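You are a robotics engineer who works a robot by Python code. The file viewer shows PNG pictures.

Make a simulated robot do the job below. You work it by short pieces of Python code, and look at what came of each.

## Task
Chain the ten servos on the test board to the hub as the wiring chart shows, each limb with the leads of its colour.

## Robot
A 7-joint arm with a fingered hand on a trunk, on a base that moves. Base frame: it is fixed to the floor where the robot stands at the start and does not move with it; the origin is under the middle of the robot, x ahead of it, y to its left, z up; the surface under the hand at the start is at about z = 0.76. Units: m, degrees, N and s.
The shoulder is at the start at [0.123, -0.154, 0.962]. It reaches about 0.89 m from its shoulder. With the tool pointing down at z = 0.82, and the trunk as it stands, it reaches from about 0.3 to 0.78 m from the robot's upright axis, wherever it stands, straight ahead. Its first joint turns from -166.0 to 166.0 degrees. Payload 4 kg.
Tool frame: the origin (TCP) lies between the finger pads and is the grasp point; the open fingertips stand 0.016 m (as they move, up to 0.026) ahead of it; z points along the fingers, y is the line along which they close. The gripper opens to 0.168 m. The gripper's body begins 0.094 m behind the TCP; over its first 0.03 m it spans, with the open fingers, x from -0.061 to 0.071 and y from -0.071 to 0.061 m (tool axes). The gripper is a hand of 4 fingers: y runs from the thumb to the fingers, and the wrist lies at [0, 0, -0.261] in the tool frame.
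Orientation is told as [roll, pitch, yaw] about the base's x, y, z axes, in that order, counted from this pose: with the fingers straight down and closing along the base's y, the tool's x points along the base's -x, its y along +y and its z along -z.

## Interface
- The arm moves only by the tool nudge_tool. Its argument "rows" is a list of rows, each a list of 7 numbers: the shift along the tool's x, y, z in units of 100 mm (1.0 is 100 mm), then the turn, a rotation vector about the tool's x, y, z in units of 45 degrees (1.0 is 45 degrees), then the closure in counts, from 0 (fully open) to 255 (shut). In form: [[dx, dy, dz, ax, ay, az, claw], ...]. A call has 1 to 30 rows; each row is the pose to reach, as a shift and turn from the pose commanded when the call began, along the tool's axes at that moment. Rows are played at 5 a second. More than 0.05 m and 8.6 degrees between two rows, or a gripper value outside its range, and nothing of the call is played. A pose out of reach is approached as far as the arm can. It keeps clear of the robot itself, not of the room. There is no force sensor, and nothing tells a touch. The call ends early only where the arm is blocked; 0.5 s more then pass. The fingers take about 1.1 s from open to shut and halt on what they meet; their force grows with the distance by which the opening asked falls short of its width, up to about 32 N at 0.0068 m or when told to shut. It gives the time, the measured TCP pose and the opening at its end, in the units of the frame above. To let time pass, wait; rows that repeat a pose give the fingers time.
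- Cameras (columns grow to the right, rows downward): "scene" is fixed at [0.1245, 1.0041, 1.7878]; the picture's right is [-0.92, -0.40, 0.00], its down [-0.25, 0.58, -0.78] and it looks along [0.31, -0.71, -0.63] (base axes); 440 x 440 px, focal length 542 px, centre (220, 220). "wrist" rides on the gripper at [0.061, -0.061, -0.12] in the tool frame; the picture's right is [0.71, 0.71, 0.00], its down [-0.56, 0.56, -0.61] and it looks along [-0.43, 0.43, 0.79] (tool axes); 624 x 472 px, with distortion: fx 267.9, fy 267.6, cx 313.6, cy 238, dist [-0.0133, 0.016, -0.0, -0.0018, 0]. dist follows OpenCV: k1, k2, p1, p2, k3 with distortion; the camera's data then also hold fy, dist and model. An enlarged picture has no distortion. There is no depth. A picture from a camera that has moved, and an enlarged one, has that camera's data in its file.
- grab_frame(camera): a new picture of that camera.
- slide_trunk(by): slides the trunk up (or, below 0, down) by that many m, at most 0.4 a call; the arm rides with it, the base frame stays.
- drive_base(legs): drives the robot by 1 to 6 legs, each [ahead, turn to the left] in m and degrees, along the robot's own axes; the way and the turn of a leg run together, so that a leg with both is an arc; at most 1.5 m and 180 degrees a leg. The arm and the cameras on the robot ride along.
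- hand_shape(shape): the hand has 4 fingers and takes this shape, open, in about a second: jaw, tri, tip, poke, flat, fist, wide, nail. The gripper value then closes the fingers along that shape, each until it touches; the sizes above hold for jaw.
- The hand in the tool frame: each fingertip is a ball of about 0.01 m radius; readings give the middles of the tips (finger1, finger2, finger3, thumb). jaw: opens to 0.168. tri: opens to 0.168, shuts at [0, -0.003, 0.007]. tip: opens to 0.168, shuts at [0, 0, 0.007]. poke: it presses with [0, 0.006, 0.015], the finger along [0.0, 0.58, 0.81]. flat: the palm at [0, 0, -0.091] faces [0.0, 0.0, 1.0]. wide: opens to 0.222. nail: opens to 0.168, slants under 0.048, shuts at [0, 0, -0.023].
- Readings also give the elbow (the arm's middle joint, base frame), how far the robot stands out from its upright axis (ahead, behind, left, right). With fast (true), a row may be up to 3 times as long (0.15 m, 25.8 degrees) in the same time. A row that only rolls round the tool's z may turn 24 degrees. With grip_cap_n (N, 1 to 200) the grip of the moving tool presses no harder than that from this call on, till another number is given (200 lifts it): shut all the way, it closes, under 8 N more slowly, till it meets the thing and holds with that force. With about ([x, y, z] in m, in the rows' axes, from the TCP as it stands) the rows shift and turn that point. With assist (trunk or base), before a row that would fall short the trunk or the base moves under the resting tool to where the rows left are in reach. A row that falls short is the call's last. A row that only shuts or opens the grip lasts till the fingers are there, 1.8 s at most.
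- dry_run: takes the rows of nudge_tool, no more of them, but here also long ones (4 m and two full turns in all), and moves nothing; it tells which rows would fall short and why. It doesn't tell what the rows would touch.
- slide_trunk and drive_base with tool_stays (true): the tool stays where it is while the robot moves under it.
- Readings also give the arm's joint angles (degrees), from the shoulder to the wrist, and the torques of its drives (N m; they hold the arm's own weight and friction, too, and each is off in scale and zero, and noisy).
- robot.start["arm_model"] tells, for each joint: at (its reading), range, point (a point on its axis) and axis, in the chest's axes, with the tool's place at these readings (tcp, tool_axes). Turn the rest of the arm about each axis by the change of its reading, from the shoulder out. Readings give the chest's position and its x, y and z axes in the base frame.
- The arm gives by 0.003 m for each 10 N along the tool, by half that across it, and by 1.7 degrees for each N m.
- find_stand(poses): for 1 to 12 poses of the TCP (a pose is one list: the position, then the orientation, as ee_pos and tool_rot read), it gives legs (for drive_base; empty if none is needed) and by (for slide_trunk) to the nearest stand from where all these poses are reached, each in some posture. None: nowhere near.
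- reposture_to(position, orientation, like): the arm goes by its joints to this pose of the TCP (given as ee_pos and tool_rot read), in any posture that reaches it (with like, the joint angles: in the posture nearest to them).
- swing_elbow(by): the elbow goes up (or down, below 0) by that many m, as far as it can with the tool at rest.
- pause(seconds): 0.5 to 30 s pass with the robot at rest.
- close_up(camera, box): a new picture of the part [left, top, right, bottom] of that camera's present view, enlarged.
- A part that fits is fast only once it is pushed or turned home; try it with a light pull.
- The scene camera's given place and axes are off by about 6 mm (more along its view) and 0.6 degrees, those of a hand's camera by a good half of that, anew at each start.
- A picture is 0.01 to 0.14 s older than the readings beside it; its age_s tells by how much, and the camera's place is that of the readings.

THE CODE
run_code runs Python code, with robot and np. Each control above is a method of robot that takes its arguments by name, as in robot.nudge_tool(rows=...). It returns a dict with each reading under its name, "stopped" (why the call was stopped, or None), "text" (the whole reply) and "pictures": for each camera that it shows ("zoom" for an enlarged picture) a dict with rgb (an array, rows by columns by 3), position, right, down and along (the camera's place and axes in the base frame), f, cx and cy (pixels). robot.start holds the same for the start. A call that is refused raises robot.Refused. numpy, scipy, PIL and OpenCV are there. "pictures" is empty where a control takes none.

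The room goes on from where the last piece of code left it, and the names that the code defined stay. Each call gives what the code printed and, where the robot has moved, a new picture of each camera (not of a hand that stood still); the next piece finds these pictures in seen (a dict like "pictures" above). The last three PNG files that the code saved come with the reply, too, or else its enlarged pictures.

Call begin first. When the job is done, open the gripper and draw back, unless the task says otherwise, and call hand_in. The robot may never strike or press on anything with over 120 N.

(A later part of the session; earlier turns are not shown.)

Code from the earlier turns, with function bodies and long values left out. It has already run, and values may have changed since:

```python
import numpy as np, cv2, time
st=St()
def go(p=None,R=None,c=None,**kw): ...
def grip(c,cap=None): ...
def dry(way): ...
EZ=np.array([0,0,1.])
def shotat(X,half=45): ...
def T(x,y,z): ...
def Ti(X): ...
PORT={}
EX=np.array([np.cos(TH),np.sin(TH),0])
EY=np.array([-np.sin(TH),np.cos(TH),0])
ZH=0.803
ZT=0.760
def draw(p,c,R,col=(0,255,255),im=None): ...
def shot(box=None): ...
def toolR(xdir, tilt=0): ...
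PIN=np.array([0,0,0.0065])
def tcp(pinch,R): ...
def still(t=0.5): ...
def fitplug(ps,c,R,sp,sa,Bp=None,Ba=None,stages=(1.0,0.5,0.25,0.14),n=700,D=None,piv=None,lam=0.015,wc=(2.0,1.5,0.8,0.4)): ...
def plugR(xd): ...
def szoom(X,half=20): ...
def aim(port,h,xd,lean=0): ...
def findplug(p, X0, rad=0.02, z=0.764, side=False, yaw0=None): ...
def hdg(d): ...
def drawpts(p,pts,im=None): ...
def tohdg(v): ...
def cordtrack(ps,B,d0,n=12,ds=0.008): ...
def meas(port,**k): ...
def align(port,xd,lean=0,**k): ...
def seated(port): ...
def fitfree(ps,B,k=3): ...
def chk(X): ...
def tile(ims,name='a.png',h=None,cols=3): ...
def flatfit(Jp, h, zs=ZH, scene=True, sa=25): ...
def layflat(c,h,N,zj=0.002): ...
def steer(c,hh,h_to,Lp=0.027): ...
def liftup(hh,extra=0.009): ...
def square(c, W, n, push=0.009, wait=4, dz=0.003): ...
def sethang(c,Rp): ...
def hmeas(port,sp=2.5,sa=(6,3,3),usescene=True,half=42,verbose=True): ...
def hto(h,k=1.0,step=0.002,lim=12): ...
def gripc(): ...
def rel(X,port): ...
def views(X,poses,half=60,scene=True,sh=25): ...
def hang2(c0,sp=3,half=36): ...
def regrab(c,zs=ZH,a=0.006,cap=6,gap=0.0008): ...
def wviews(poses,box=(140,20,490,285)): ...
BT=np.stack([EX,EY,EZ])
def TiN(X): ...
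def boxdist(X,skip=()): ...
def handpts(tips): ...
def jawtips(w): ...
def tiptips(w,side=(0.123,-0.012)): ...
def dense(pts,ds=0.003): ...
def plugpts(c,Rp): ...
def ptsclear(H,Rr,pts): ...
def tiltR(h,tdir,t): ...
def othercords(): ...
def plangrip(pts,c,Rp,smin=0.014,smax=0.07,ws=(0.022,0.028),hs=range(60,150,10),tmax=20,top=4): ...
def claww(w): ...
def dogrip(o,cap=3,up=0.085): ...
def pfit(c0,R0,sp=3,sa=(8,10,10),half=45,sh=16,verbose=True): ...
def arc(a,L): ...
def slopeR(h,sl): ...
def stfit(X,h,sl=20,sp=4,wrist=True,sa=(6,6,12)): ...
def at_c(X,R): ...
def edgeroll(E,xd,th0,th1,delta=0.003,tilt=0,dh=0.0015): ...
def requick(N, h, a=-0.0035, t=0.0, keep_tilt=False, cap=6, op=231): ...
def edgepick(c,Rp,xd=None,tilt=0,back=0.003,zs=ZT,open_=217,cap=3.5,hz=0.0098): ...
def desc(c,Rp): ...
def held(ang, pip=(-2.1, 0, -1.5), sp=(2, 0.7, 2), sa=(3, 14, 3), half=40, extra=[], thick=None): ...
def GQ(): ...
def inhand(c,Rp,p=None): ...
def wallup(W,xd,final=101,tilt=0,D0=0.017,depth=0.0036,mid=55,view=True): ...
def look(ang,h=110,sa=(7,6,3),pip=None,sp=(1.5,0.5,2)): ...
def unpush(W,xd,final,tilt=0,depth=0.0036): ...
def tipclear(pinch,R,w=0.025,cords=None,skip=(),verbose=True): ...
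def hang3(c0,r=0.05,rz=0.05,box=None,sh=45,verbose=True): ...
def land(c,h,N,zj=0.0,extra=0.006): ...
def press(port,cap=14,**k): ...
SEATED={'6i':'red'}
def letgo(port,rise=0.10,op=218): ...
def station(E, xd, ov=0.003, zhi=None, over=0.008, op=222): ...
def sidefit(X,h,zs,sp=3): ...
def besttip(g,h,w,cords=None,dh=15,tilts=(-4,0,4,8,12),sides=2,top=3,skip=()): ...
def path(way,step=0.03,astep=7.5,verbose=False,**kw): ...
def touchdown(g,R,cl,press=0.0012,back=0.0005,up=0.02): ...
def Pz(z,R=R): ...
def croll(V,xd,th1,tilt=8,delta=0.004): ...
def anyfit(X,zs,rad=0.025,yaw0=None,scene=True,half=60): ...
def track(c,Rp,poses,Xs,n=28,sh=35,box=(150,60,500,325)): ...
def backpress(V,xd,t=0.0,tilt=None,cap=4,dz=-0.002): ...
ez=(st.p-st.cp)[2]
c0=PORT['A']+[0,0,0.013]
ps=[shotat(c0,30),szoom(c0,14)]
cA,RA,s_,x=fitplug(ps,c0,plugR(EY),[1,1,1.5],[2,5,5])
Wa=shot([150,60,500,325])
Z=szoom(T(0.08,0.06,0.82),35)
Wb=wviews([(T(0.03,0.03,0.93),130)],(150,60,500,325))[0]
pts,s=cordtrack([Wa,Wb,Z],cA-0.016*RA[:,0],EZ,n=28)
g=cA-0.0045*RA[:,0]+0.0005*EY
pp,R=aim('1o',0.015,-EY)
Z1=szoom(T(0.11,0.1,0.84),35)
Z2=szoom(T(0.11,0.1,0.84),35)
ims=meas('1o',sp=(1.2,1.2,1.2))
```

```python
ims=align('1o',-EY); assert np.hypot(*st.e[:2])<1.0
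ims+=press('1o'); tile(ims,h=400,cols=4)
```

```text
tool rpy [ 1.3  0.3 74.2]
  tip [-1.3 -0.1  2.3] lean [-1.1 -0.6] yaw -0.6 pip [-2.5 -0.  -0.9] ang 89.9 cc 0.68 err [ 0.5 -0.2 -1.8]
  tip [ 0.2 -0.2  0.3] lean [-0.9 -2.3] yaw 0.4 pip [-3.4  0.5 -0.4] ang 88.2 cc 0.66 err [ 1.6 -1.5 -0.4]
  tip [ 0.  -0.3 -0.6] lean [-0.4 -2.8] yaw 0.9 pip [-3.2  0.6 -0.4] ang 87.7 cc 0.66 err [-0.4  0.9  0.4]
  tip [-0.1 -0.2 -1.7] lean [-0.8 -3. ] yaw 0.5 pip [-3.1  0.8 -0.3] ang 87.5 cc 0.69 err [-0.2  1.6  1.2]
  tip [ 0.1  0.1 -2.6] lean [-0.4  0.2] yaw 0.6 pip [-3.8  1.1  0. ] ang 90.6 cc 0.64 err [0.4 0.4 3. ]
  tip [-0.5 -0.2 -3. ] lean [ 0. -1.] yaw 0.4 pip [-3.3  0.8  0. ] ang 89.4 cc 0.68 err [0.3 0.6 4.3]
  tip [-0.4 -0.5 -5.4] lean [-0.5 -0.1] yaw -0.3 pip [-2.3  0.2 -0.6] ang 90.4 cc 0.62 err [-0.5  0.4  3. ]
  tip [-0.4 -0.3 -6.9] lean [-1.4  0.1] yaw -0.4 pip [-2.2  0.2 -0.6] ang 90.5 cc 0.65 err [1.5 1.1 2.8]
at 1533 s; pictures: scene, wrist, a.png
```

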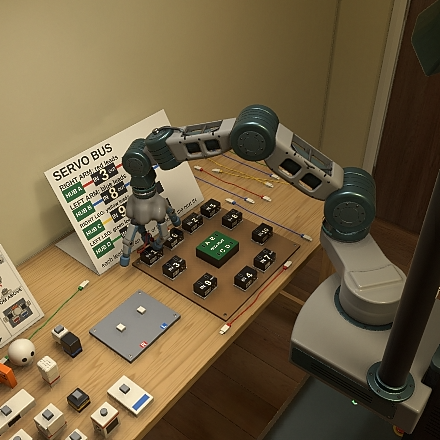

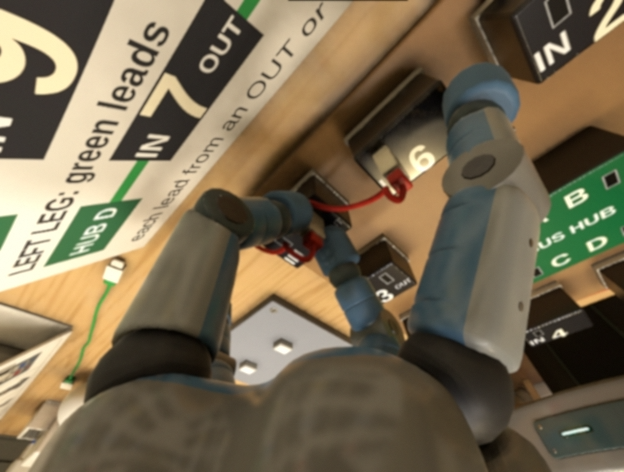

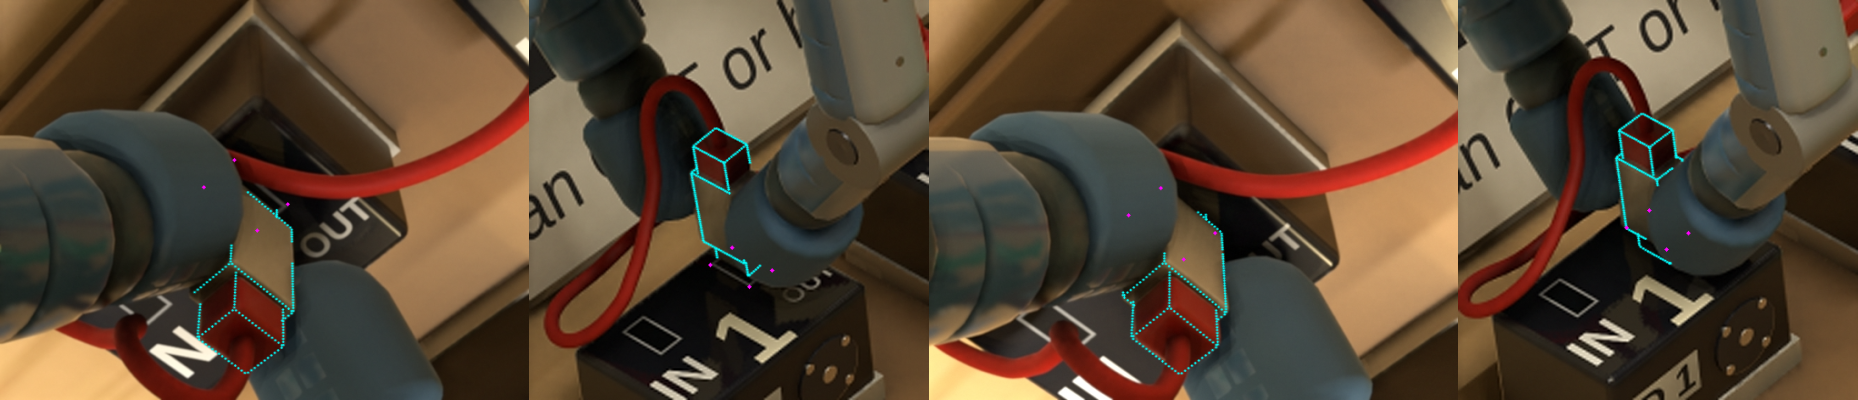

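```python
def letgo(port,rise=0.10,op=218,push=0.005):
    ez=(st.p-st.cp)[2]
    if ez<push: go(st.cp-[0,0,push-ez]); still(); ez=(st.p-st.cp)[2]
    meas(port); go(st.cp+[0,0,max(0,ez-0.001)],step=0.002); still(); print(' unloaded',np.round(BT@(st.p-st.cp)*1000,1))
    grip(op); still(); go(st.cp+[0,0,0.025],step=0.005); go(st.cp+[0,0,rise-0.025],step=0.012); still(); SEATED[port]=st.col; return seated(port)
ims=letgo('1o'); ims+=seated('6i')
tile(ims+[szoom(T(0.13,0.1,0.82),30)],h=450)
```

```text
tip [-0.5 -0.3 -7.5] lean [-1.1 -0.5] yaw -0.4 pip [-3.3  0.9  0.2] ang 89.9 cc 0.64 err [-0.1  1.6  5.9]
 unloaded [0.4 1.2 0.7]
1o seat dz 0.1 tilt [-0.5  0.1  1.4] fit 1.26 0.79
6i seat dz 0.0 tilt [-0.2 -1.5  6.2] fit 1.64 0.79
at 1541 s; pictures: scene, wrist, a.png
```

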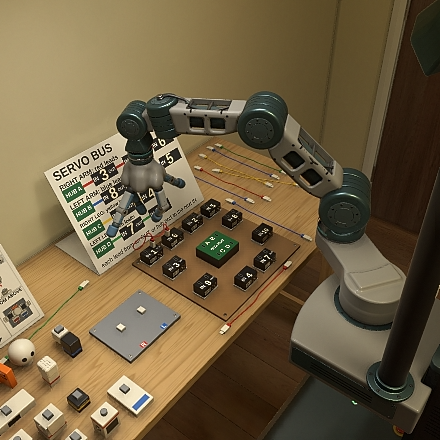

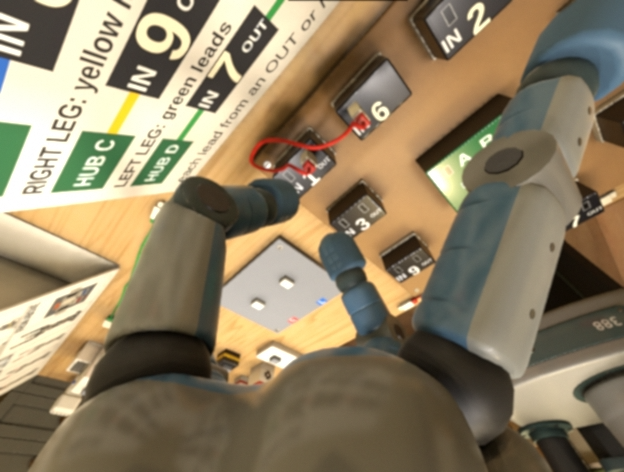

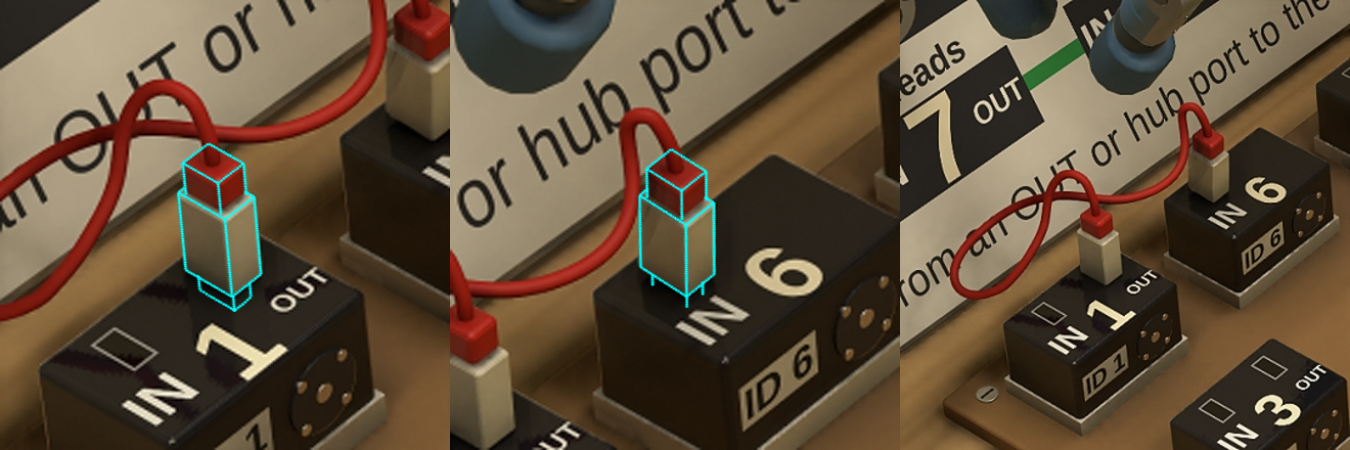

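```python
for k,v in {'6o':(0.1317,0.0286),'5o':(0.1317,-0.1386),'10o':(-0.0538,-0.1386),'4o':(-0.1187,0.0286)}.items(): PORT.setdefault(k,T(v[0],v[1],ZH))
def scan(port,hs=(90,180),a=0.0135):
    for h in hs:
        row=[]
        for t in range(-20,21,4):
            r=tipclear(PORT[port]+[0,0,a],toolR(hdg(h),t),0.009,None,(port,),False); row.append(r[:,[0,2]].min())
        print('  ',port,'h',h,' '.join('%d:%.0f'%(t,v) for t,v in zip(range(-20,21,4),row) if v>-1))
S0=dict(SEATED)
for port in ['2o','2i','8o','5i','1i','3o','7o','10i','9o','4i','8i','B','3i','A','9i','C','7i','D']:
    scan(port); SEATED[port]='x'
SEATED=S0; print(SEATED)
```

```text
2o h 90 
   2o h 180 16:-1 20:-1
   2i h 90 
   2i h 180 
   8o h 90 -20:14 -16:21 -12:27 -8:21 -4:15 0:9 4:4 8:2 12:1 16:1 20:1
   8o h 180 -4:1 0:5
   5i h 90 -20:11 -16:6 -12:1
   5i h 180 
   1i h 90 12:1 16:6 20:11
   1i h 180 
   3o h 90 -20:1 -16:1 -12:1 -8:2 -4:4 0:9 4:15 8:21 12:23 16:16 20:10
   3o h 180 -4:-0 0:-0
   7o h 90 -20:4 -16:11 -12:18 -8:18 -4:12 0:5
   7o h 180 -20:-1 -16:-1 -12:-0 -8:1 -4:3 0:8 4:14 8:20 12:26 16:26 20:19
   10i h 90 -20:14 -16:21 -12:28 -8:22 -4:16 0:10 4:6 8:4 12:3 16:3 20:3
   10i h 180 0:5 4:12 8:13 12:15 16:11 20:4
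   9o h 90 -20:3 -16:3 -12:3 -8:4 -4:6 0:10 4:16 8:22 12:23 16:16 20:10
   9o h 180 12:-1 16:6 20:4
   4i h 90 8:1 12:5 16:10 20:4
   4i h 180 -20:-1 -16:-1 -12:-0 -8:1 -4:3 0:8 4:14 8:20 12:26 16:26 20:19
   8i h 90 -20:14 -16:21 -12:27 -8:21 -4:15 0:9 4:4 8:2 12:1 16:1 20:1
   8i h 180 
   B h 90 0:5 4:10 8:5
   B h 180 12:-1 16:2 20:1
   3i h 90 -20:1 -16:1 -12:1 -8:2 -4:4 0:9 4:15 8:21 12:18 16:11 20:4
   3i h 180 -4:-0 0:-0
   A h 90 -8:5 -4:10 0:5
   A h 180 0:5 4:12 8:8 12:2 16:2 20:1
   9i h 90 -20:3 -16:3 -12:3 -8:4 -4:6 0:10 4:16 8:22 12:18 16:11 20:4
   9i h 180 12:-1 16:6 20:4
   C h 90 -20:4 -16:8 -12:9 -8:13 -4:12 0:11 4:10 8:8 12:7 16:7 20:4
   C h 180 -16:-1 -12:0 -8:7 -4:12 0:5
   7i h 90 -20:4 -16:5 -12:0
   7i h 180 0:5 4:12 8:18 12:25 16:26 20:19
   D h 90 -20:4 -16:7 -12:7 -8:8 -4:10 0:12 4:12 8:13 12:9 16:8 20:4
   D h 180 -16:-1
{'6i': 'red', '1o': 'red'}
at 1541 s; pictures: none, as the robot has not moved
```

```python
def scan2(port,h,a,ts=(-8,-4,0,4,8,12)):
    print(port,h,a,' | '.join('%d: '%t+','.join('%.0f'%v for v in tipclear(PORT[port]+[0,0,a],toolR(hdg(h),t),0.009,None,(port,),False)[:,[0,2]].min(1)) for t in ts))
for a in (0.0135,0.018,0.024): scan2('2o',90,a)
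for hh in (84,80): scan2('2o',hh,0.017)
SEATED['2o']='x'
for a in (0.0135,0.018,0.024): scan2('2i',90,a)
SEATED['5i']='x'
for a in (0.0135,0.018,0.024): scan2('2i',90,a)
for a in (0.0135,0.018): scan2('1i',90,a)
SEATED={'6i':'red','1o':'red'}
```

```text
2o 90 0.0135 -8: 12,1,-9 | -4: 5,-6,-2 | 0: -1,-13,-2 | 4: -3,-14,-3 | 8: -4,-15,-9 | 12: -4,-16,-15
2o 90 0.018 -8: 17,6,-4 | -4: 9,-2,0 | 0: 2,-10,-2 | 4: -1,-14,-3 | 8: -3,-15,-4 | 12: -4,-16,-11
2o 90 0.024 -8: 22,12,2 | -4: 15,4,1 | 0: 7,-4,-0 | 4: 1,-11,-2 | 8: -1,-14,-3 | 12: -3,-15,-5
2o 84 0.017 -8: 16,5,-5 | -4: 9,-1,1 | 0: 3,-5,-0 | 4: 1,-6,-1 | 8: -1,-6,-5 | 12: -2,-6,-10
2o 80 0.017 -8: 19,6,-5 | -4: 13,5,2 | 0: 8,3,4 | 4: 6,2,4 | 8: 5,2,-1 | 12: 5,0,-3
2i 90 0.0135 -8: 4,-3,-9 | -4: 10,5,-3 | 0: 4,10,-2 | 4: 2,10,-2 | 8: 1,5,-9 | 12: -4,2,-12
2i 90 0.018 -8: 9,2,-4 | -4: 13,10,-2 | 0: 6,11,-2 | 4: 2,10,-2 | 8: 1,8,-4 | 12: 1,3,-11
2i 90 0.024 -8: 15,8,2 | -4: 18,15,-0 | 0: 10,13,-1 | 4: 4,12,-2 | 8: 2,11,-2 | 12: 1,6,-5
2i 90 0.0135 -8: 4,-3,-9 | -4: 10,5,-3 | 0: 4,10,-2 | 4: 2,10,-2 | 8: 1,5,-9 | 12: -4,2,-12
2i 90 0.018 -8: 9,2,-4 | -4: 13,10,-2 | 0: 6,11,-2 | 4: 2,10,-2 | 8: 1,8,-4 | 12: 1,3,-11
2i 90 0.024 -8: 15,8,-1 | -4: 18,12,-1 | 0: 10,13,-1 | 4: 4,12,-2 | 8: 2,11,-2 | 12: 1,6,-5
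1i 90 0.0135 -8: 4,-3,-9 | -4: 13,5,-2 | 0: 22,11,-2 | 4: 26,12,-2 | 8: 29,13,-1 | 12: 32,16,1
1i 90 0.018 -8: 9,2,-4 | -4: 18,10,-1 | 0: 26,12,-2 | 4: 28,13,-1 | 8: 31,16,0 | 12: 35,19,4
at 1541 s; pictures: none, as the robot has not moved
```

```python
st.col='blue'; st.thick=False
go(T(0.05,0.05,0.97),toolR(hdg(230)),200,step=0.02); go(T(-0.12,-0.19,0.93),toolR(hdg(185)),step=0.025); go(T(-0.13,-0.205,0.87)); still(); print(st.r['joint angles'],st.r['chest position'])
X=T(-0.149,-0.21,0.764); w=shotat(X,50); c,Rp=findplug(w,X,0.02,0.764)
print(dry([(tcp(np.r_[c[:2],0.77],toolR(Rp[:,0])),toolR(Rp[:,0])),(T(-0.085,-0.158,0.80),toolR(hdg(225)))]))
tile([draw(w,c,Rp),shot()],h=450)
```

```text
[85.3, -76.4, 3.9, 128.4, -0.2, 47.5, -103.4] [0.0828, 0.1455, 1.0373]
plug at [-0.1565 -0.2092  0.764 ] heading in table frame 179.7 fit 0.75 1.7 0.83
every row is in reach
fingertips at the last pose, as now bent (base frame): [[0.327, -0.179, 0.812], [0.421, -0.094, 0.793], [0.543, -0.057, 0.813], [0.449, -0.141, 0.793]]
at 1547 s; pictures: scene, wrist, a.png
```

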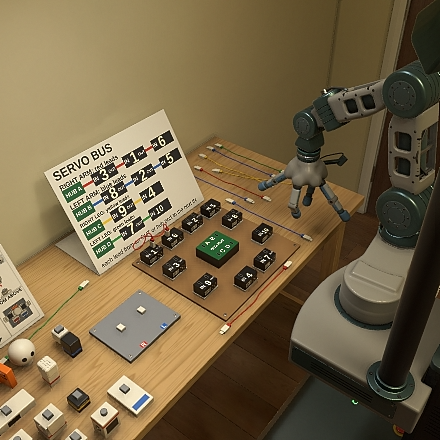

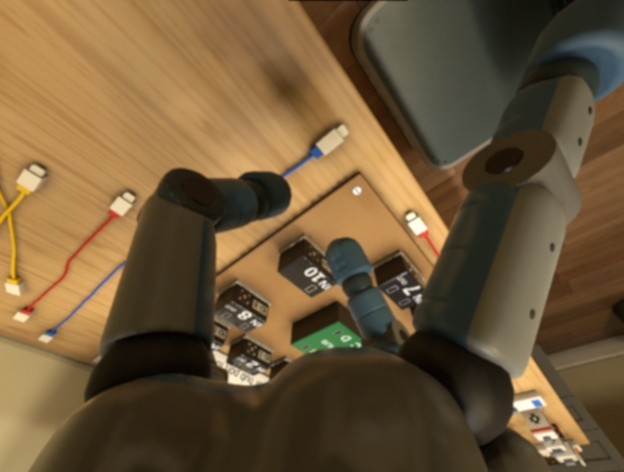

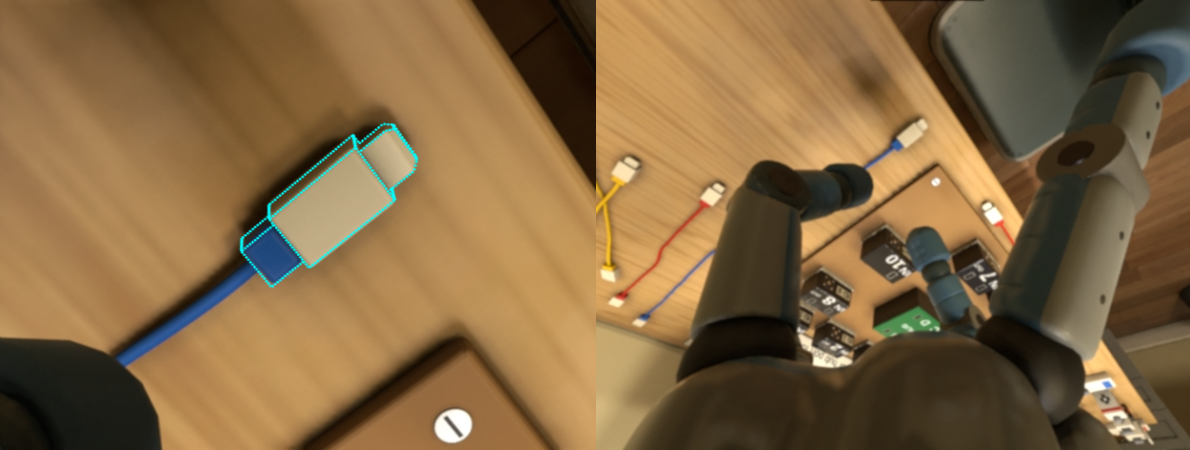

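```python
def pick(c,Rp,h=None,tilt=0,zs=ZT,back=0.005,op=218,cap=3.5,zap=0.06):
    R=toolR(Rp[:,0] if h is None else hdg(h),tilt); g=c-back*Rp[:,0]; g[2]=zs+0.0103
    go(tcp(g+[0,0,zap],R),R,op,step=0.015,astep=6)
    e=touchdown(g,R,op,press=0.0008,back=0.0004); grip(255,cap=cap); still(0.6); w0=st.w
    if st.w>0.0115: go(st.cp+[0,0,0.001]); still(0.6)
    e2=BT@(st.p-st.cp)*1000; sethang(c,Rp); go(st.cp+[0,0,0.012],step=0.004); still(); print('pick err',np.round(e,1),np.round(e2,1),'w',w0,st.w)
    assert 0.0012<st.w<0.0125,'grip failed'
def deepen(V,xd,t=0.002,tilt=0,cap=4,soft=1.2,zhi=None,out=0.0):
    R=toolR(xd,tilt); hw=0.006 if st.thick else 0.004; t0=0.0065
    def P(z): return tcp(V+out*xd+[0,0,z],R)
    zhi=V[2]+0.04 if zhi is None else zhi
    path([(np.r_[st.cp[:2],max(st.cp[2],zhi)],None,255,0.01),(np.r_[P(0)[:2],zhi],R,255,0.014),(P(hw+t0+0.005),R,255,0.007),(None,None,255),(P(hw+t0-0.0005),R,255,0.002)],astep=6)
    w0=st.w; assert w0>0.001,'lost'
    grip(255,cap=soft); go(P(hw+t-0.0015),step=0.0012); still(); e=BT@(st.p-st.cp)*1000; z=szoom(V,14); print(' deepen err',np.round(e,1),w0,st.w); grip(255,cap=cap); return z
pick(c,Rp)
V10=T(-0.0788,-0.1519,ZH); z1=deepen(V10,hdg(225))
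go(st.cp+[0,0,0.015],step=0.004); ims=look(0,None,sa=(5,8,5),pip=(-5,0,3),sp=(2,0.7,2.5))
tile([z1]+ims,h=450)
```

```text
pick err [ 1.2 -1.1  2. ] [ 1.6 -0.5  1.4] w 0.0108 0.0077
 deepen err [-0.8 -0.4 -0.1] 0.0077 0.0078
fit 1.44 0.72 {'pip': array([-5.4, -0. ,  0. ]), 'ang': 1.2, 'skew': array([-1.1,  0.3]), 'down': 1.2} w 0.0078
at 1564 s; pictures: scene, wrist, a.png
```

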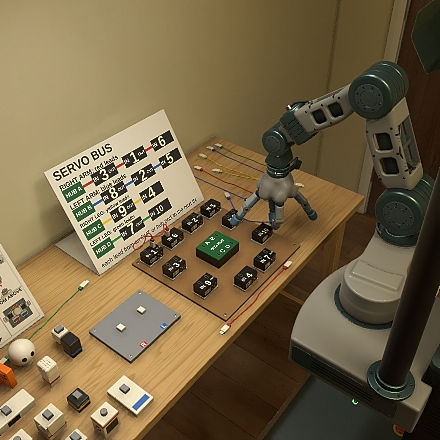

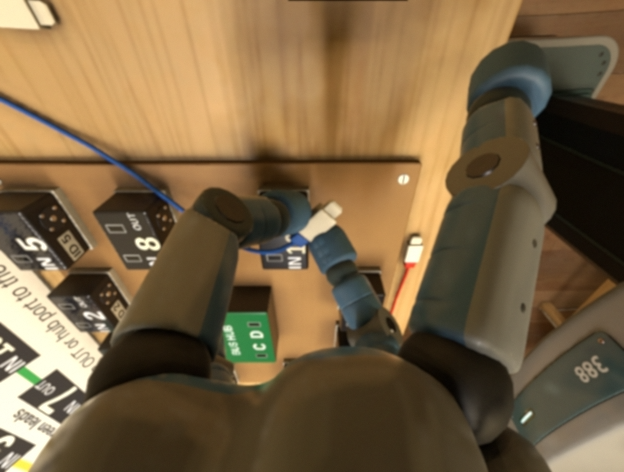

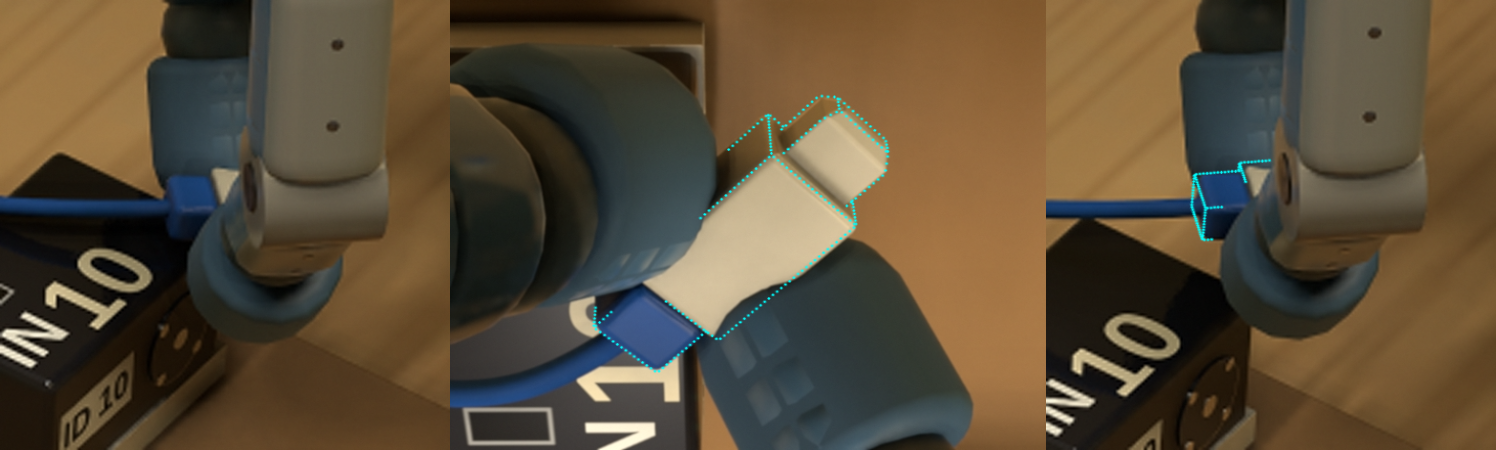

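```python
def wallup(W,xd,final=101,tilt=0,D0=0.019,depth=0.0036,mid=55,zhi=ZH+0.04,bite=None):
    R=toolR(xd,tilt); pp=st.d['pip']/1000; th0=st.d['ang']+tilt; final=final+tilt
    prof=np.array([(0.017,0.0033),(0.0155,0.0045)] if st.thick else [(0.017,0.0011),(0.0155,0.0023)])-[pp[0],pp[2]]
    lat=st.ct+0.016*st.Rt[:,0]; side=R[:,1]*lat[1]
    bite=0.0018*np.clip((22-th0)/15,0,1) if bite is None else bite
    def P(th,D,back=0):
        t=np.radians(th); hz=prof[:,0]*np.cos(t)+prof[:,1]*np.sin(t); vz=prof[1,0]*np.sin(t)-prof[1,1]*np.cos(t)
        return tcp(W-(hz.max()+back)*xd+(vz-D)*EZ,R)-side
    if th0>mid-10: D0=depth+0.003
    way=[(np.r_[st.cp[:2],max(st.cp[2],zhi)],None,255,0.008),(np.r_[P(th0,D0,0.004)[:2],zhi],R,255,0.012),(P(th0,D0,0.004),R,255,0.006),(None,None,255),(P(th0,D0,0.001),R,255,0.002)]
    D1=D0-(D0-depth)*0.3; way+=[(P(th0,D1,-bite),R,255,0.0015)]
    m=max(mid,th0+8); n=max(2,int((m-th0)/5)); way+=[(P(t,D,-b),R,255) for t,D,b in zip(np.linspace(th0,m,n+1)[1:],np.linspace(D1,depth,n+1)[1:],np.linspace(bite,bite*0.6,n+1)[1:])]
    n=max(2,int((final-m)/6)); way+=[(P(t,depth,-b),R,255) for t,b in zip(np.linspace(m,final,n+1)[1:],np.linspace(bite*0.6,0,n+1)[1:])]
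    path(way,astep=6); still(); print(' wall err',np.round(BT@(st.p-st.cp)*1000,1),st.w)
    path([(st.cp-0.006*xd,None,255,0.003),(st.cp-0.006*xd+[0,0,0.025],None,255,0.008)])
    return final-tilt
tipclear(T(-0.02,-0.130,ZH-0.017),toolR(-EX,4),0.008)
f=wallup(T(-0.0444,-0.130,ZH),-EX,final=100,tilt=4)
ims=look(90,158,sa=(6,14,4),pip=(-4,0,1.5)); tile(ims+[szoom(T(0.02,-0.15,0.81),40)],h=450)
```

```text
clear f1,f2,f3,th [[15.7, 5.8, 1.1, 5.8], [7.6, 5.8, 7.4, 5.8], [0.5, 5.8, 3.6, 5.8]]
 wall err [ 0.8 -0.3 -0.3] 0.0076
fit 1.11 0.49 {'pip': array([-4. , -0.1,  1.7]), 'ang': 94.3, 'skew': array([-0.1, -2. ]), 'down': 85.7} w 0.0076
at 1577 s; pictures: scene, wrist, a.png
```

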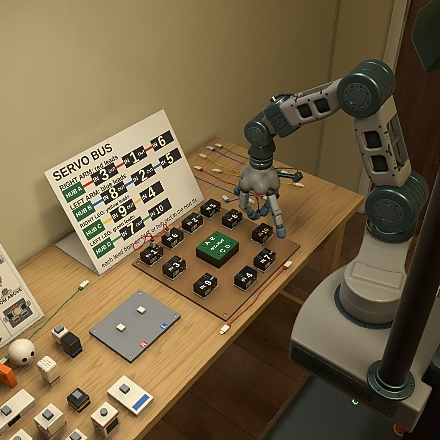

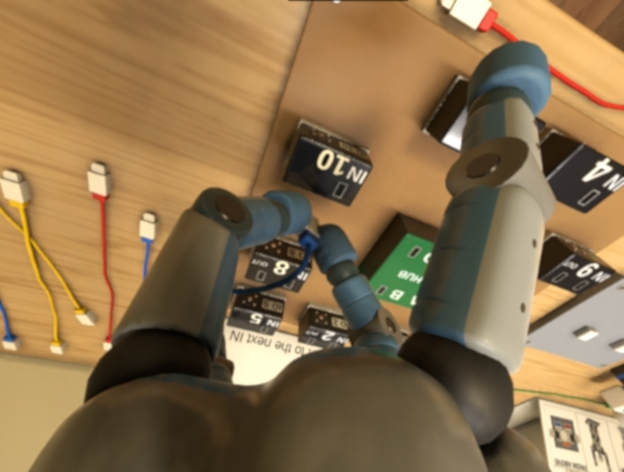

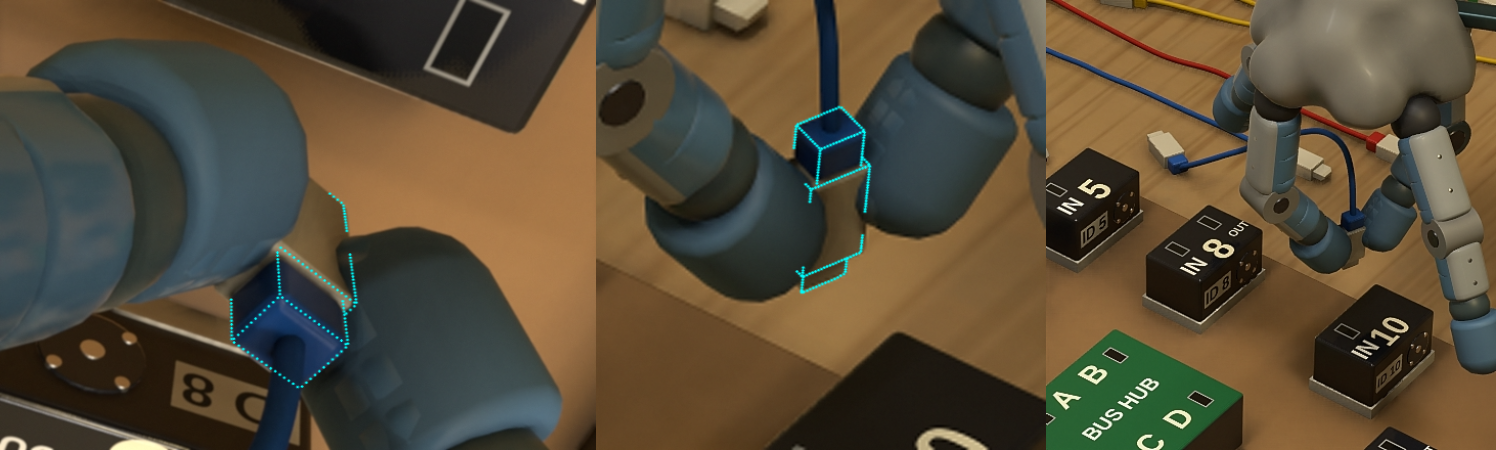

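```python
z1,a=backpress(V10,hdg(225),t=0.0,tilt=-4)
ims=look(94,158,pip=(-4,0,0),sp=(1.5,0.5,2)); grip(255,cap=7)
st.hold=(st.ct.copy(),st.Rt.copy(),dict(st.d))
path([(T(0.0,-0.17,0.95),toolR(hdg(140)),255,0.012),(T(0.02,-0.14,1.05),toolR(hdg(110)),255,0.012),(T(0.0,0.02,1.06),toolR(hdg(88)),255,0.012)],astep=5); still(1.5); print(st.r['joint angles'],st.r['chest position'],st.w)
c,Rp,hh,im=hang3(st.p-[0,0,0.19]-0.03*EY,0.06,0.05)
tile(ims+im+[szoom(st.p-[0,0,0.11],70)],h=400)
```

```text
back err [-0.6  0.2 -0.1] 0.0073
fit 1.05 0.37 {'pip': array([-3.9, -0.5, -0.8]), 'ang': 91.8, 'skew': array([0.7, 0.7]), 'down': 88.2} w 0.0076
[45.3, -67.8, 4.4, 88.5, -0.5, 87.0, 25.3] [0.0821, 0.1451, 1.0388] 0.0075
hanging at [-0.0139 -0.0207  0.853 ] face normal 172.6 down 86 fit 1.94
at 1604 s; pictures: scene, wrist, a.png
```

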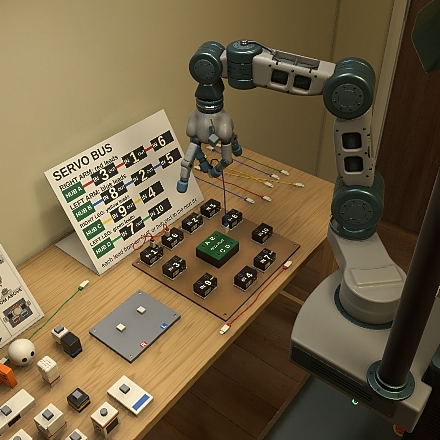

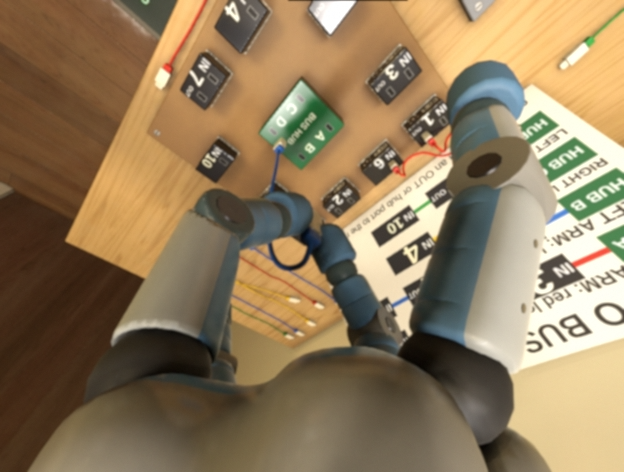

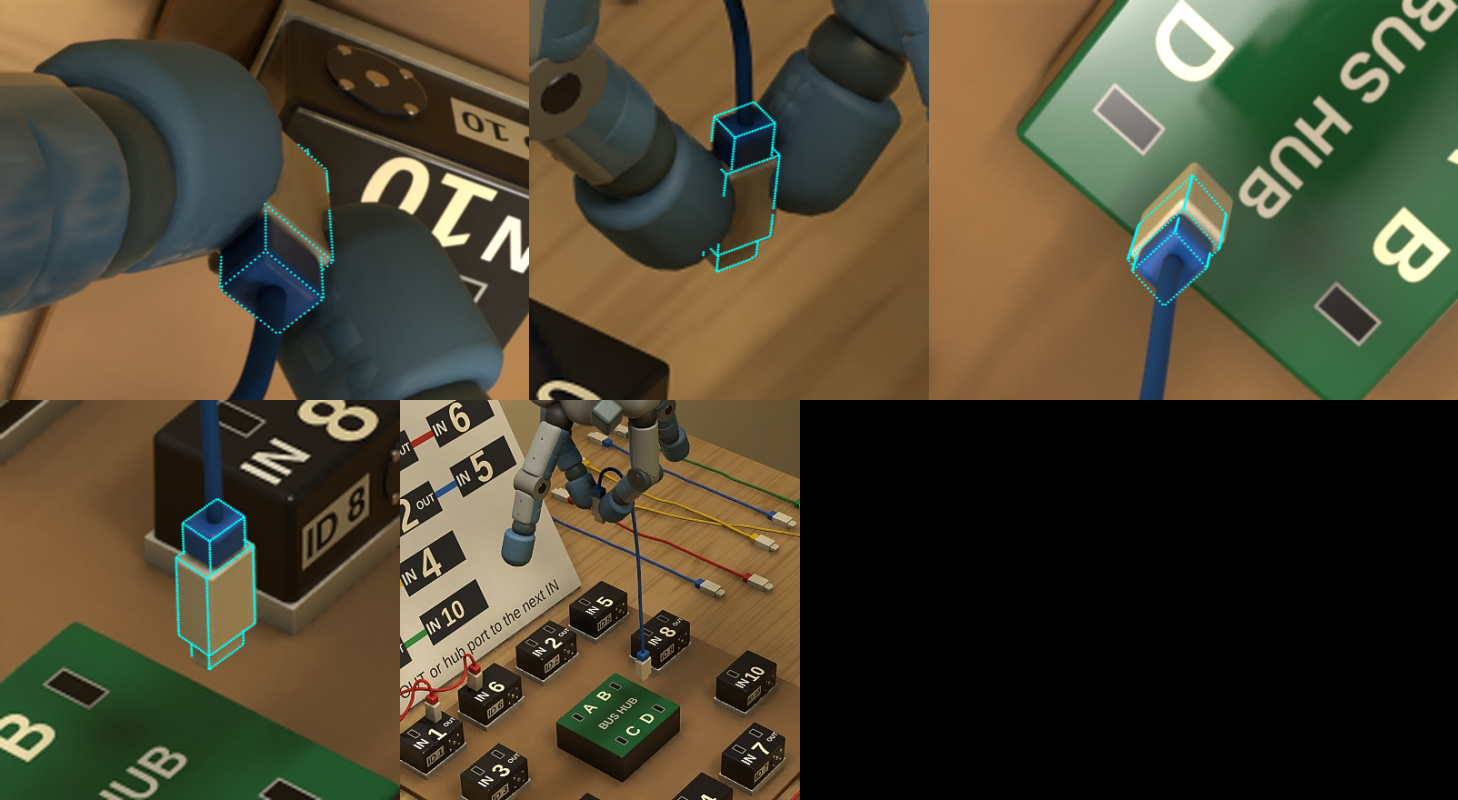

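```python
import inspect
print(Ti(st.p), st.w, st.col, st.thick, SEATED)
```

```text
[0.0003 0.0205 1.0584] 0.0075 blue False {'6i': 'red', '1o': 'red'}
ray (p, u, v)
onz (p, u, v, z)
proj (p, X)
savez (cam, box, name)
RM (rpy)
RPY (R)
upd (r)
sync ()
mkrows (way, step=0.03, astep=7.5)
torows (ps)
path (way, step=0.03, astep=7.5, verbose=False, **kw)
go (p=None, R=None, c=None, **kw)
grip (c, cap=None)
shape (s)
dry (way)
grab (c='wrist')
zoom (c, box)
zoomat (c, p, X, half)
save (im, n)
tri (obs)
shot (box=None)
projN (p, X)
rectify (p, c, half, res=0.0002, up=None, left=None)
feat (im)
corr (p, x)
collect (x, c)
res (v)
campose (p, tp, tR, x)
fit (w, sp=0.0005, sa=np.float64(0.002617993877991494))
fix (p, cp=None, cR=None)
wcam ()
shotat (X, half=45)
T (x, y, z)
Ti (X)
views (X, poses, half=60, scene=True, sh=25)
look (ang, h=110, sa=(7, 6, 3), pip=None, sp=(1.5, 0.5, 2))
frame_t (res=0.0001)
findport (p, c, rad=0.004)
model (v)
tipsW ()
plugedges (D=None)
boxes (D=None)
segdist (P, cam, A, B)
fingers ()
vispts (p, c, R, D=None)
grads (p, sig)
escore (p, G, vp, cs, Rs)
fitplug (ps, c, R, sp, sa, Bp=None, Ba=None, stages=(1.0, 0.5, 0.25, 0.14), n=700, D=None, piv=None, lam=0.015, wc=(2.0, 1.5, 0.8, 0.4))
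draw (p, c, R, col=(0, 255, 255), im=None)
tile (ims, name='a.png', h=None, cols=3)
flatR (a)
_shot (box=None)
toolR (xdir, tilt=0)
tcp (pinch, R)
still (t=0.5)
inhand (c, Rp, p=None)
rollpose (th, L=0.012, h=0.002, tilt=13, lat=0.0)
dirR (th, d=None)
held (ang, pip=(-2.1, 0, -1.5), sp=(2, 0.7, 2), sa=(3, 14, 3), half=40, extra=[], thick=None)
facepts (p, c, R, D=None)
colmaps (p, col, sig)
cscore (p, M, fp, cs, Rs)
est ()
totool (p, c, Rp)
wallpush (ct, Rt, wallpt, R, final=90, depth=0.0036)
Pf (a, back=0, up=0)
plugR (xd)
over (port, h, ct, Rt, xd, dx=0, dy=0)
resS (x)
szoom (X, half=20)
fk (q, chest=None, allp=False)
ik (p, R, q0, w=None)
repost (p, R, like)
owner (port)
printfeat (im)
register (p, k, plug=None, rad=0.003, quiet=False)
measure (port, usescene=True, sp=(0.8, 0.8, 0.8), sa=(1.5, 3, 1.5), half=48)
aim (port, h, xd, lean=0)
nudge_to (h, gain=1.0, step=0.002)
findplug (p, X0, rad=0.02, z=0.764, side=False, yaw0=None)
planpost (p, R, like, show=True)
none ()
hdg (d)
thumbat (h, z, lat=0.0135)
cordtrack (ps, B, d0, n=12, ds=0.008)
drawpts (p, pts, im=None)
fithang (ps, c0, sp=4)
edgepick (c, Rp, xd=None, tilt=0, back=0.003, zs=0.76, open_=217, cap=3.5, hz=0.0098)
rollR (R, deg)
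hang (c0=None)
tohdg (v)
at (s, hgt)
putc (x, y, z)
laydown (c, h, R, N, extra=0.008, drag=0.004)
upright (wallpt, xd, tilt=-3, final=101, show=None)
quiet (f, *a, **k)
meas (port, **k)
align (port, xd, lean=0, **k)
press (port, cap=14, **k)
letgo (port, rise=0.1, op=218, push=0.005)
seated (port)
f2at (X, h, z)
jawcord (P0, Pup, h, op=190)
fitfree (ps, B, k=3)
chk (X)
yawwalk (c, h_now, h_to, N, lean=50, sink=0.001)
yawflat (c, h_now, h_to, N, drag=0.018, rise=True, zj=0.0035)
_tile (ims, name='a.png', h=None, cols=3)
flatfit (Jp, h, zs=0.803, scene=True, sa=25)
layflat (c, h, N, zj=0.002)
steer (c, hh, h_to, Lp=0.027)
liftup (hh, extra=0.009)
square (c, W, n, push=0.009, wait=4, dz=0.003)
sethang (c, Rp)
hmeas (port, sp=2.5, sa=(6, 3, 3), usescene=True, half=42, verbose=True)
hto (h, k=1.0, step=0.002, lim=12)
gripc ()
rel (X, port)
hang2 (c0, sp=3, half=36)
regrab (c, zs=0.803, a=0.006, cap=6, gap=0.0008)
wviews (poses, box=(140, 20, 490, 285))
TiN (X)
boxdist (X, skip=())
handpts (tips)
jawtips (w)
tiptips (w, side=(0.123, -0.012))
dense (pts, ds=0.003)
plugpts (c, Rp)
ptsclear (H, Rr, pts)
tiltR (h, tdir, t)
othercords ()
plangrip (pts, c, Rp, smin=0.014, smax=0.07, ws=(0.022, 0.028), hs=range(60, 150, 10), tmax=20, top=4)
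claww (w)
dogrip (o, cap=3, up=0.085)
pfit (c0, R0, sp=3, sa=(8, 10, 10), half=45, sh=16, verbose=True)
arc (a, L)
slopeR (h, sl)
stfit (X, h, sl=20, sp=4, wrist=True, sa=(6, 6, 12))
tipclear (pinch, R, w=0.025, cords=None, skip=(), verbose=True)
at_c (X, R)
edgeroll (E, xd, th0, th1, delta=0.003, tilt=0, dh=0.0015)
requick (N, h, a=-0.0035, t=0.0, keep_tilt=False, cap=6, op=231)
desc (c, Rp)
GQ ()
_inhand (c, Rp, p=None)
wallup (W, xd, final=101, tilt=0, D0=0.019, depth=0.0036, mid=55, zhi=0.8430000000000001, bite=None)
unpush (W, xd, final, tilt=0, depth=0.0036)
hang3 (c0, r=0.05, rz=0.05, box=None, sh=45, verbose=True)
station (E, xd, ov=0.003, zhi=None, over=0.008, op=222)
sidefit (X, h, zs, sp=3)
besttip (g, h, w, cords=None, dh=15, tilts=(-4, 0, 4, 8, 12), sides=2, top=3, skip=())
_path (way, step=0.03, astep=7.5, verbose=False, **kw)
touchdown (g, R, cl, press=0.0012, back=0.0005, up=0.02)
Pz (z, R=array([[-0.8611, -0.4938,  0.121 ],
       [-0.489 ,  0.8696,  0.0687],
       [-0.1392,  0.    , -0.9903]]))
croll (V, xd, th1, tilt=8, delta=0.004)
anyfit (X, zs, rad=0.025, yaw0=None, scene=True, half=60)
track (c, Rp, poses, Xs, n=28, sh=35, box=(150, 60, 500, 325))
backpress (V, xd, t=0.0, tilt=None, cap=4, dz=-0.002)
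scan (port, hs=(90, 180), a=0.0135)
scan2 (port, h, a, ts=(-8, -4, 0, 4, 8, 12))
pick (c, Rp, h=None, tilt=0, zs=0.76, back=0.005, op=218, cap=3.5, zap=0.06)
deepen (V, xd, t=0.002, tilt=0, cap=4, soft=1.2, zhi=None, out=0.0)
at 1604 s; pictures: none, as the robot has not moved
```

```python
Jp,h=land(c,353,T(-0.015,0,ZH)); print(Ti(Jp),h,Ti(st.p),st.w)
c2,Rp2,hh2,ims=flatfit(Jp,h); tile(ims+[shot()['rgb']])
```

```text
hanging at [-0.0164  0.0034  0.8351] face normal 170.7 down 88 fit 2.3
[ 0.0245 -0.0065  0.799 ] 350.67005853573926 [0.0396 0.0309 0.9923] 0.0064
 flat at [0.0028 0.0023 0.8071] boot hdg 355.6 slope 0 fit 2.01 0.75
at 1612 s; pictures: scene, wrist, a.png
```

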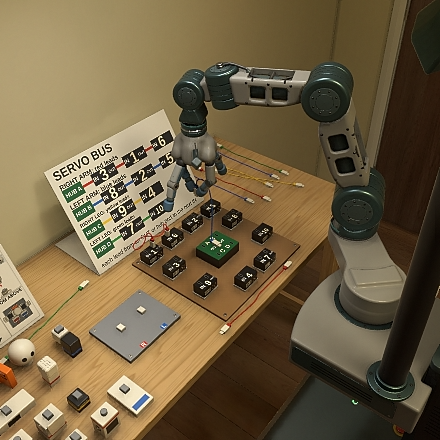

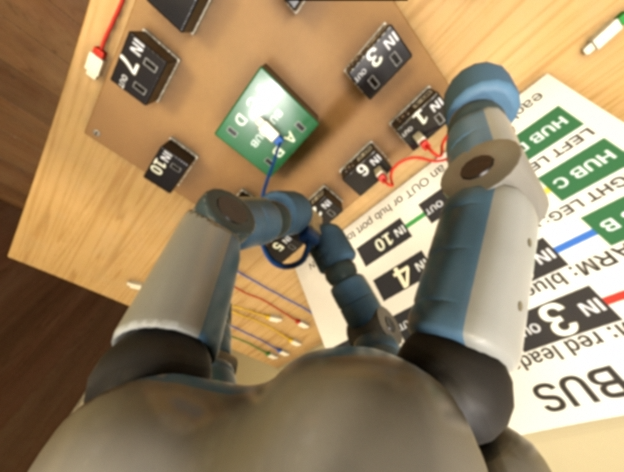

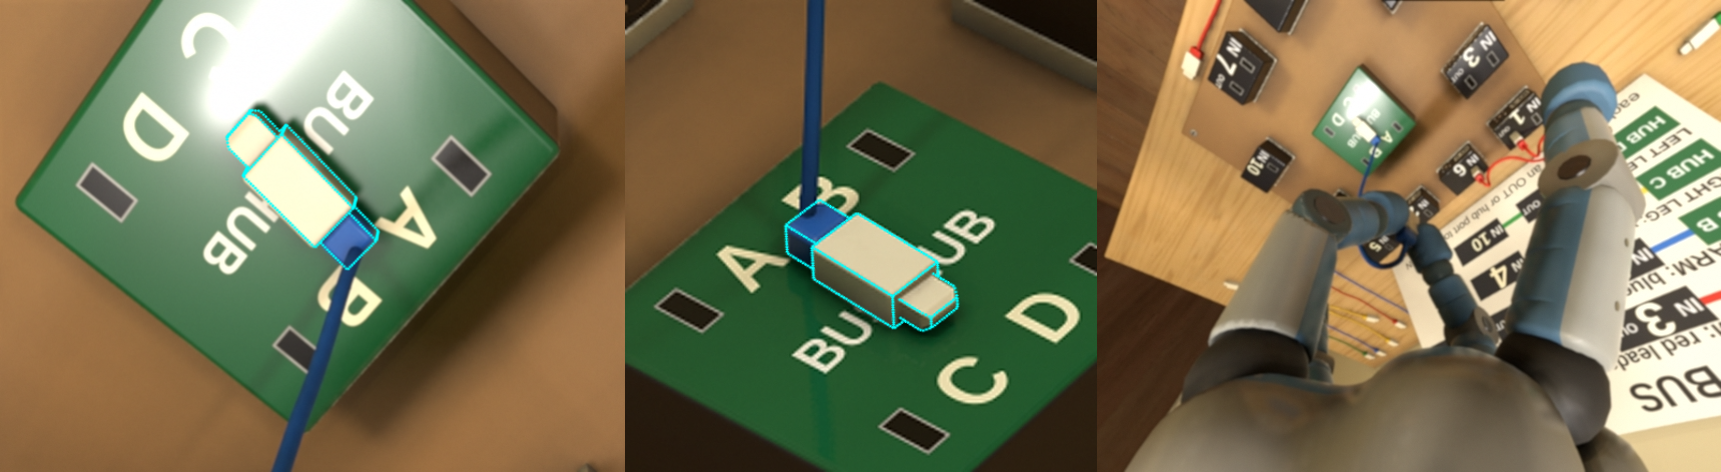

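```python
st.ct,st.Rt,st.d=st.hold
print(np.round(st.tips*1000,1).tolist(), st.d)
for h in (82,84,86,88,90):
    for a in (0.0135,0.0175): scan2('2o',h,a,ts=(-10,-6,-2,0,4))
for h in (86,90):
    pp,R=aim('2o',0.003,hdg(h)); print(h,Ti(pp),tohdg(R[:,0]),np.degrees(np.arcsin(-R[2,0])),np.degrees(np.arcsin(-R[2,1])))
```

```text
[[96.7, 0.2, 5.3], [-0.1, 10.7, 6.3], [-98.2, 0.8, 4.7], [-0.4, -12.9, 6.4]] {'pip': array([-3.9, -0.5, -0.8]), 'ang': 91.8, 'skew': array([0.7, 0.7]), 'down': 88.2}
2o 82 0.0135 -10: 18,3,-12 | -6: 11,2,-5 | -2: 6,-1,1 | 0: 4,-2,2 | 4: 2,-2,-1
2o 82 0.0175 -10: 20,4,-8 | -6: 14,4,-1 | -2: 8,-0,2 | 0: 6,-1,2 | 4: 4,-2,1
2o 84 0.0135 -10: 17,3,-11 | -6: 9,-1,-5 | -2: 3,-5,0 | 0: 1,-5,-0 | 4: -1,-6,-2
2o 84 0.0175 -10: 21,5,-8 | -6: 13,2,-1 | -2: 6,-4,0 | 0: 3,-5,-0 | 4: 1,-6,-1
2o 86 0.0135 -10: 16,4,-11 | -6: 8,-3,-5 | -2: 2,-9,-1 | 0: -1,-8,-1 | 4: -3,-10,-2
2o 86 0.0175 -10: 20,5,-8 | -6: 12,1,-1 | -2: 5,-6,-0 | 0: 2,-8,-1 | 4: -1,-10,-2
2o 88 0.0135 -10: 16,4,-11 | -6: 8,-3,-5 | -2: 2,-10,-1 | 0: -1,-12,-2 | 4: -3,-14,-3
2o 88 0.0175 -10: 20,5,-8 | -6: 12,1,-1 | -2: 5,-6,-1 | 0: 2,-10,-2 | 4: -1,-12,-3
2o 90 0.0135 -10: 16,4,-11 | -6: 8,-3,-5 | -2: 2,-10,-1 | 0: -1,-13,-2 | 4: -3,-14,-3
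2o 90 0.0175 -10: 20,5,-8 | -6: 12,1,-1 | -2: 5,-6,-1 | 0: 2,-10,-2 | 4: -1,-14,-3
86 [ 0.1319 -0.0565  0.8334] 86.71808691662044 -1.7736498492976236 0.6514018261321798
90 [ 0.132  -0.0565  0.8334] 90.71808691662042 -1.7736498492976236 0.6514018261321798
at 1612 s; pictures: none, as the robot has not moved
```

```python
for h in (78,80,92,94,96,98,100,102):
    for a in (0.0135,): scan2('2o',h,a,ts=(-10,-6,-2,0,4))
st.col='red'; i1=seated('6i'); st.col='blue'
tile(i1+[shotat(PORT['6i'],50)['rgb'],szoom(T(0.12,0.0,0.82),45)['rgb']])
```

```text
2o 78 0.0135 -10: 17,2,-12 | -6: 16,6,-5 | -2: 12,7,1 | 0: 11,6,5 | 4: 9,5,3
2o 80 0.0135 -10: 18,2,-12 | -6: 13,5,-5 | -2: 8,3,1 | 0: 7,2,4 | 4: 5,2,1
2o 92 0.0135 -10: 16,4,-11 | -6: 8,-3,-5 | -2: 2,-10,-1 | 0: -1,-12,-2 | 4: -3,-14,-3
2o 94 0.0135 -10: 16,4,-11 | -6: 8,-3,-5 | -2: 2,-9,-1 | 0: -1,-8,-1 | 4: -3,-10,-2
2o 96 0.0135 -10: 17,3,-10 | -6: 9,-1,-5 | -2: 3,-5,0 | 0: 1,-5,-0 | 4: -1,-6,-2
2o 98 0.0135 -10: 18,4,-6 | -6: 11,2,-4 | -2: 6,-1,2 | 0: 4,-2,2 | 4: 2,-2,-2
2o 100 0.0135 -10: 20,6,-3 | -6: 13,5,-1 | -2: 8,3,4 | 0: 7,2,4 | 4: 5,2,-2
2o 102 0.0135 -10: 22,8,0 | -6: 16,8,2 | -2: 12,7,6 | 0: 11,6,5 | 4: 9,5,-2
6i seat dz 0.0 tilt [-0.5 -1.7  6.5] fit 1.72 0.8
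at 1612 s; pictures: a.png
```

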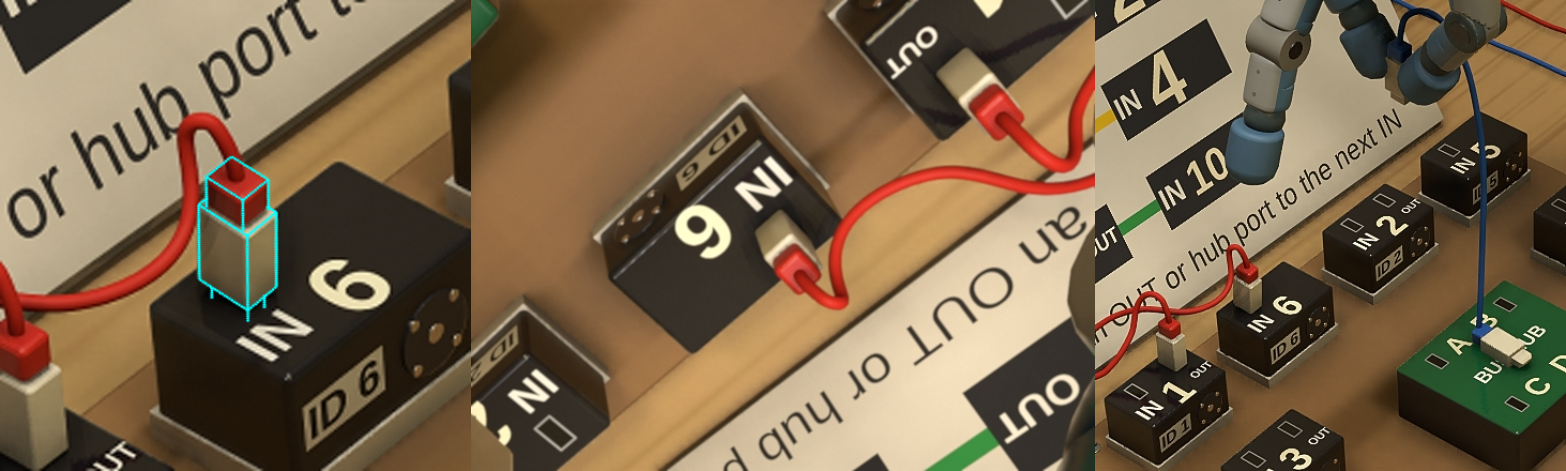

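```python
for h,w in ((94,0.009),(102,0.025)): tipclear(PORT['2o']+[0,0,0.0135],toolR(hdg(h),-2),w)
pp,R=aim('2o',0.02,hdg(93))
path([(T(0.085,-0.015,0.955),None,255,0.012),(pp+[0,0,0.045],R,255,0.012),(pp,R,255,0.008)]); still()
print(st.w,Ti(st.p))
ims=look(91.8,None); tile(ims+[szoom(T(0.08,-0.04,0.85),55)['rgb']])
```

```text
clear f1,f2,f3,th [[1.7, 4.2, 28.4, 3.3], [-8.6, 4.2, 13.3, 3.3], [-1.0, 4.2, 1.4, 3.3]]
 clear f1,f2,f3,th [[11.8, 8.3, 30.2, 3.3], [6.6, 8.3, 15.9, 3.3], [7.3, 8.3, 5.6, 3.3]]
0.0064 [ 0.131  -0.0588  0.8499]
fit 0.78 0.52 {'pip': array([-4.5,  0.3, -0.6]), 'ang': 90.4, 'skew': array([1.8, 7.2]), 'down': 88.1} w 0.0058
at 1617 s; pictures: scene, wrist, a.png
```

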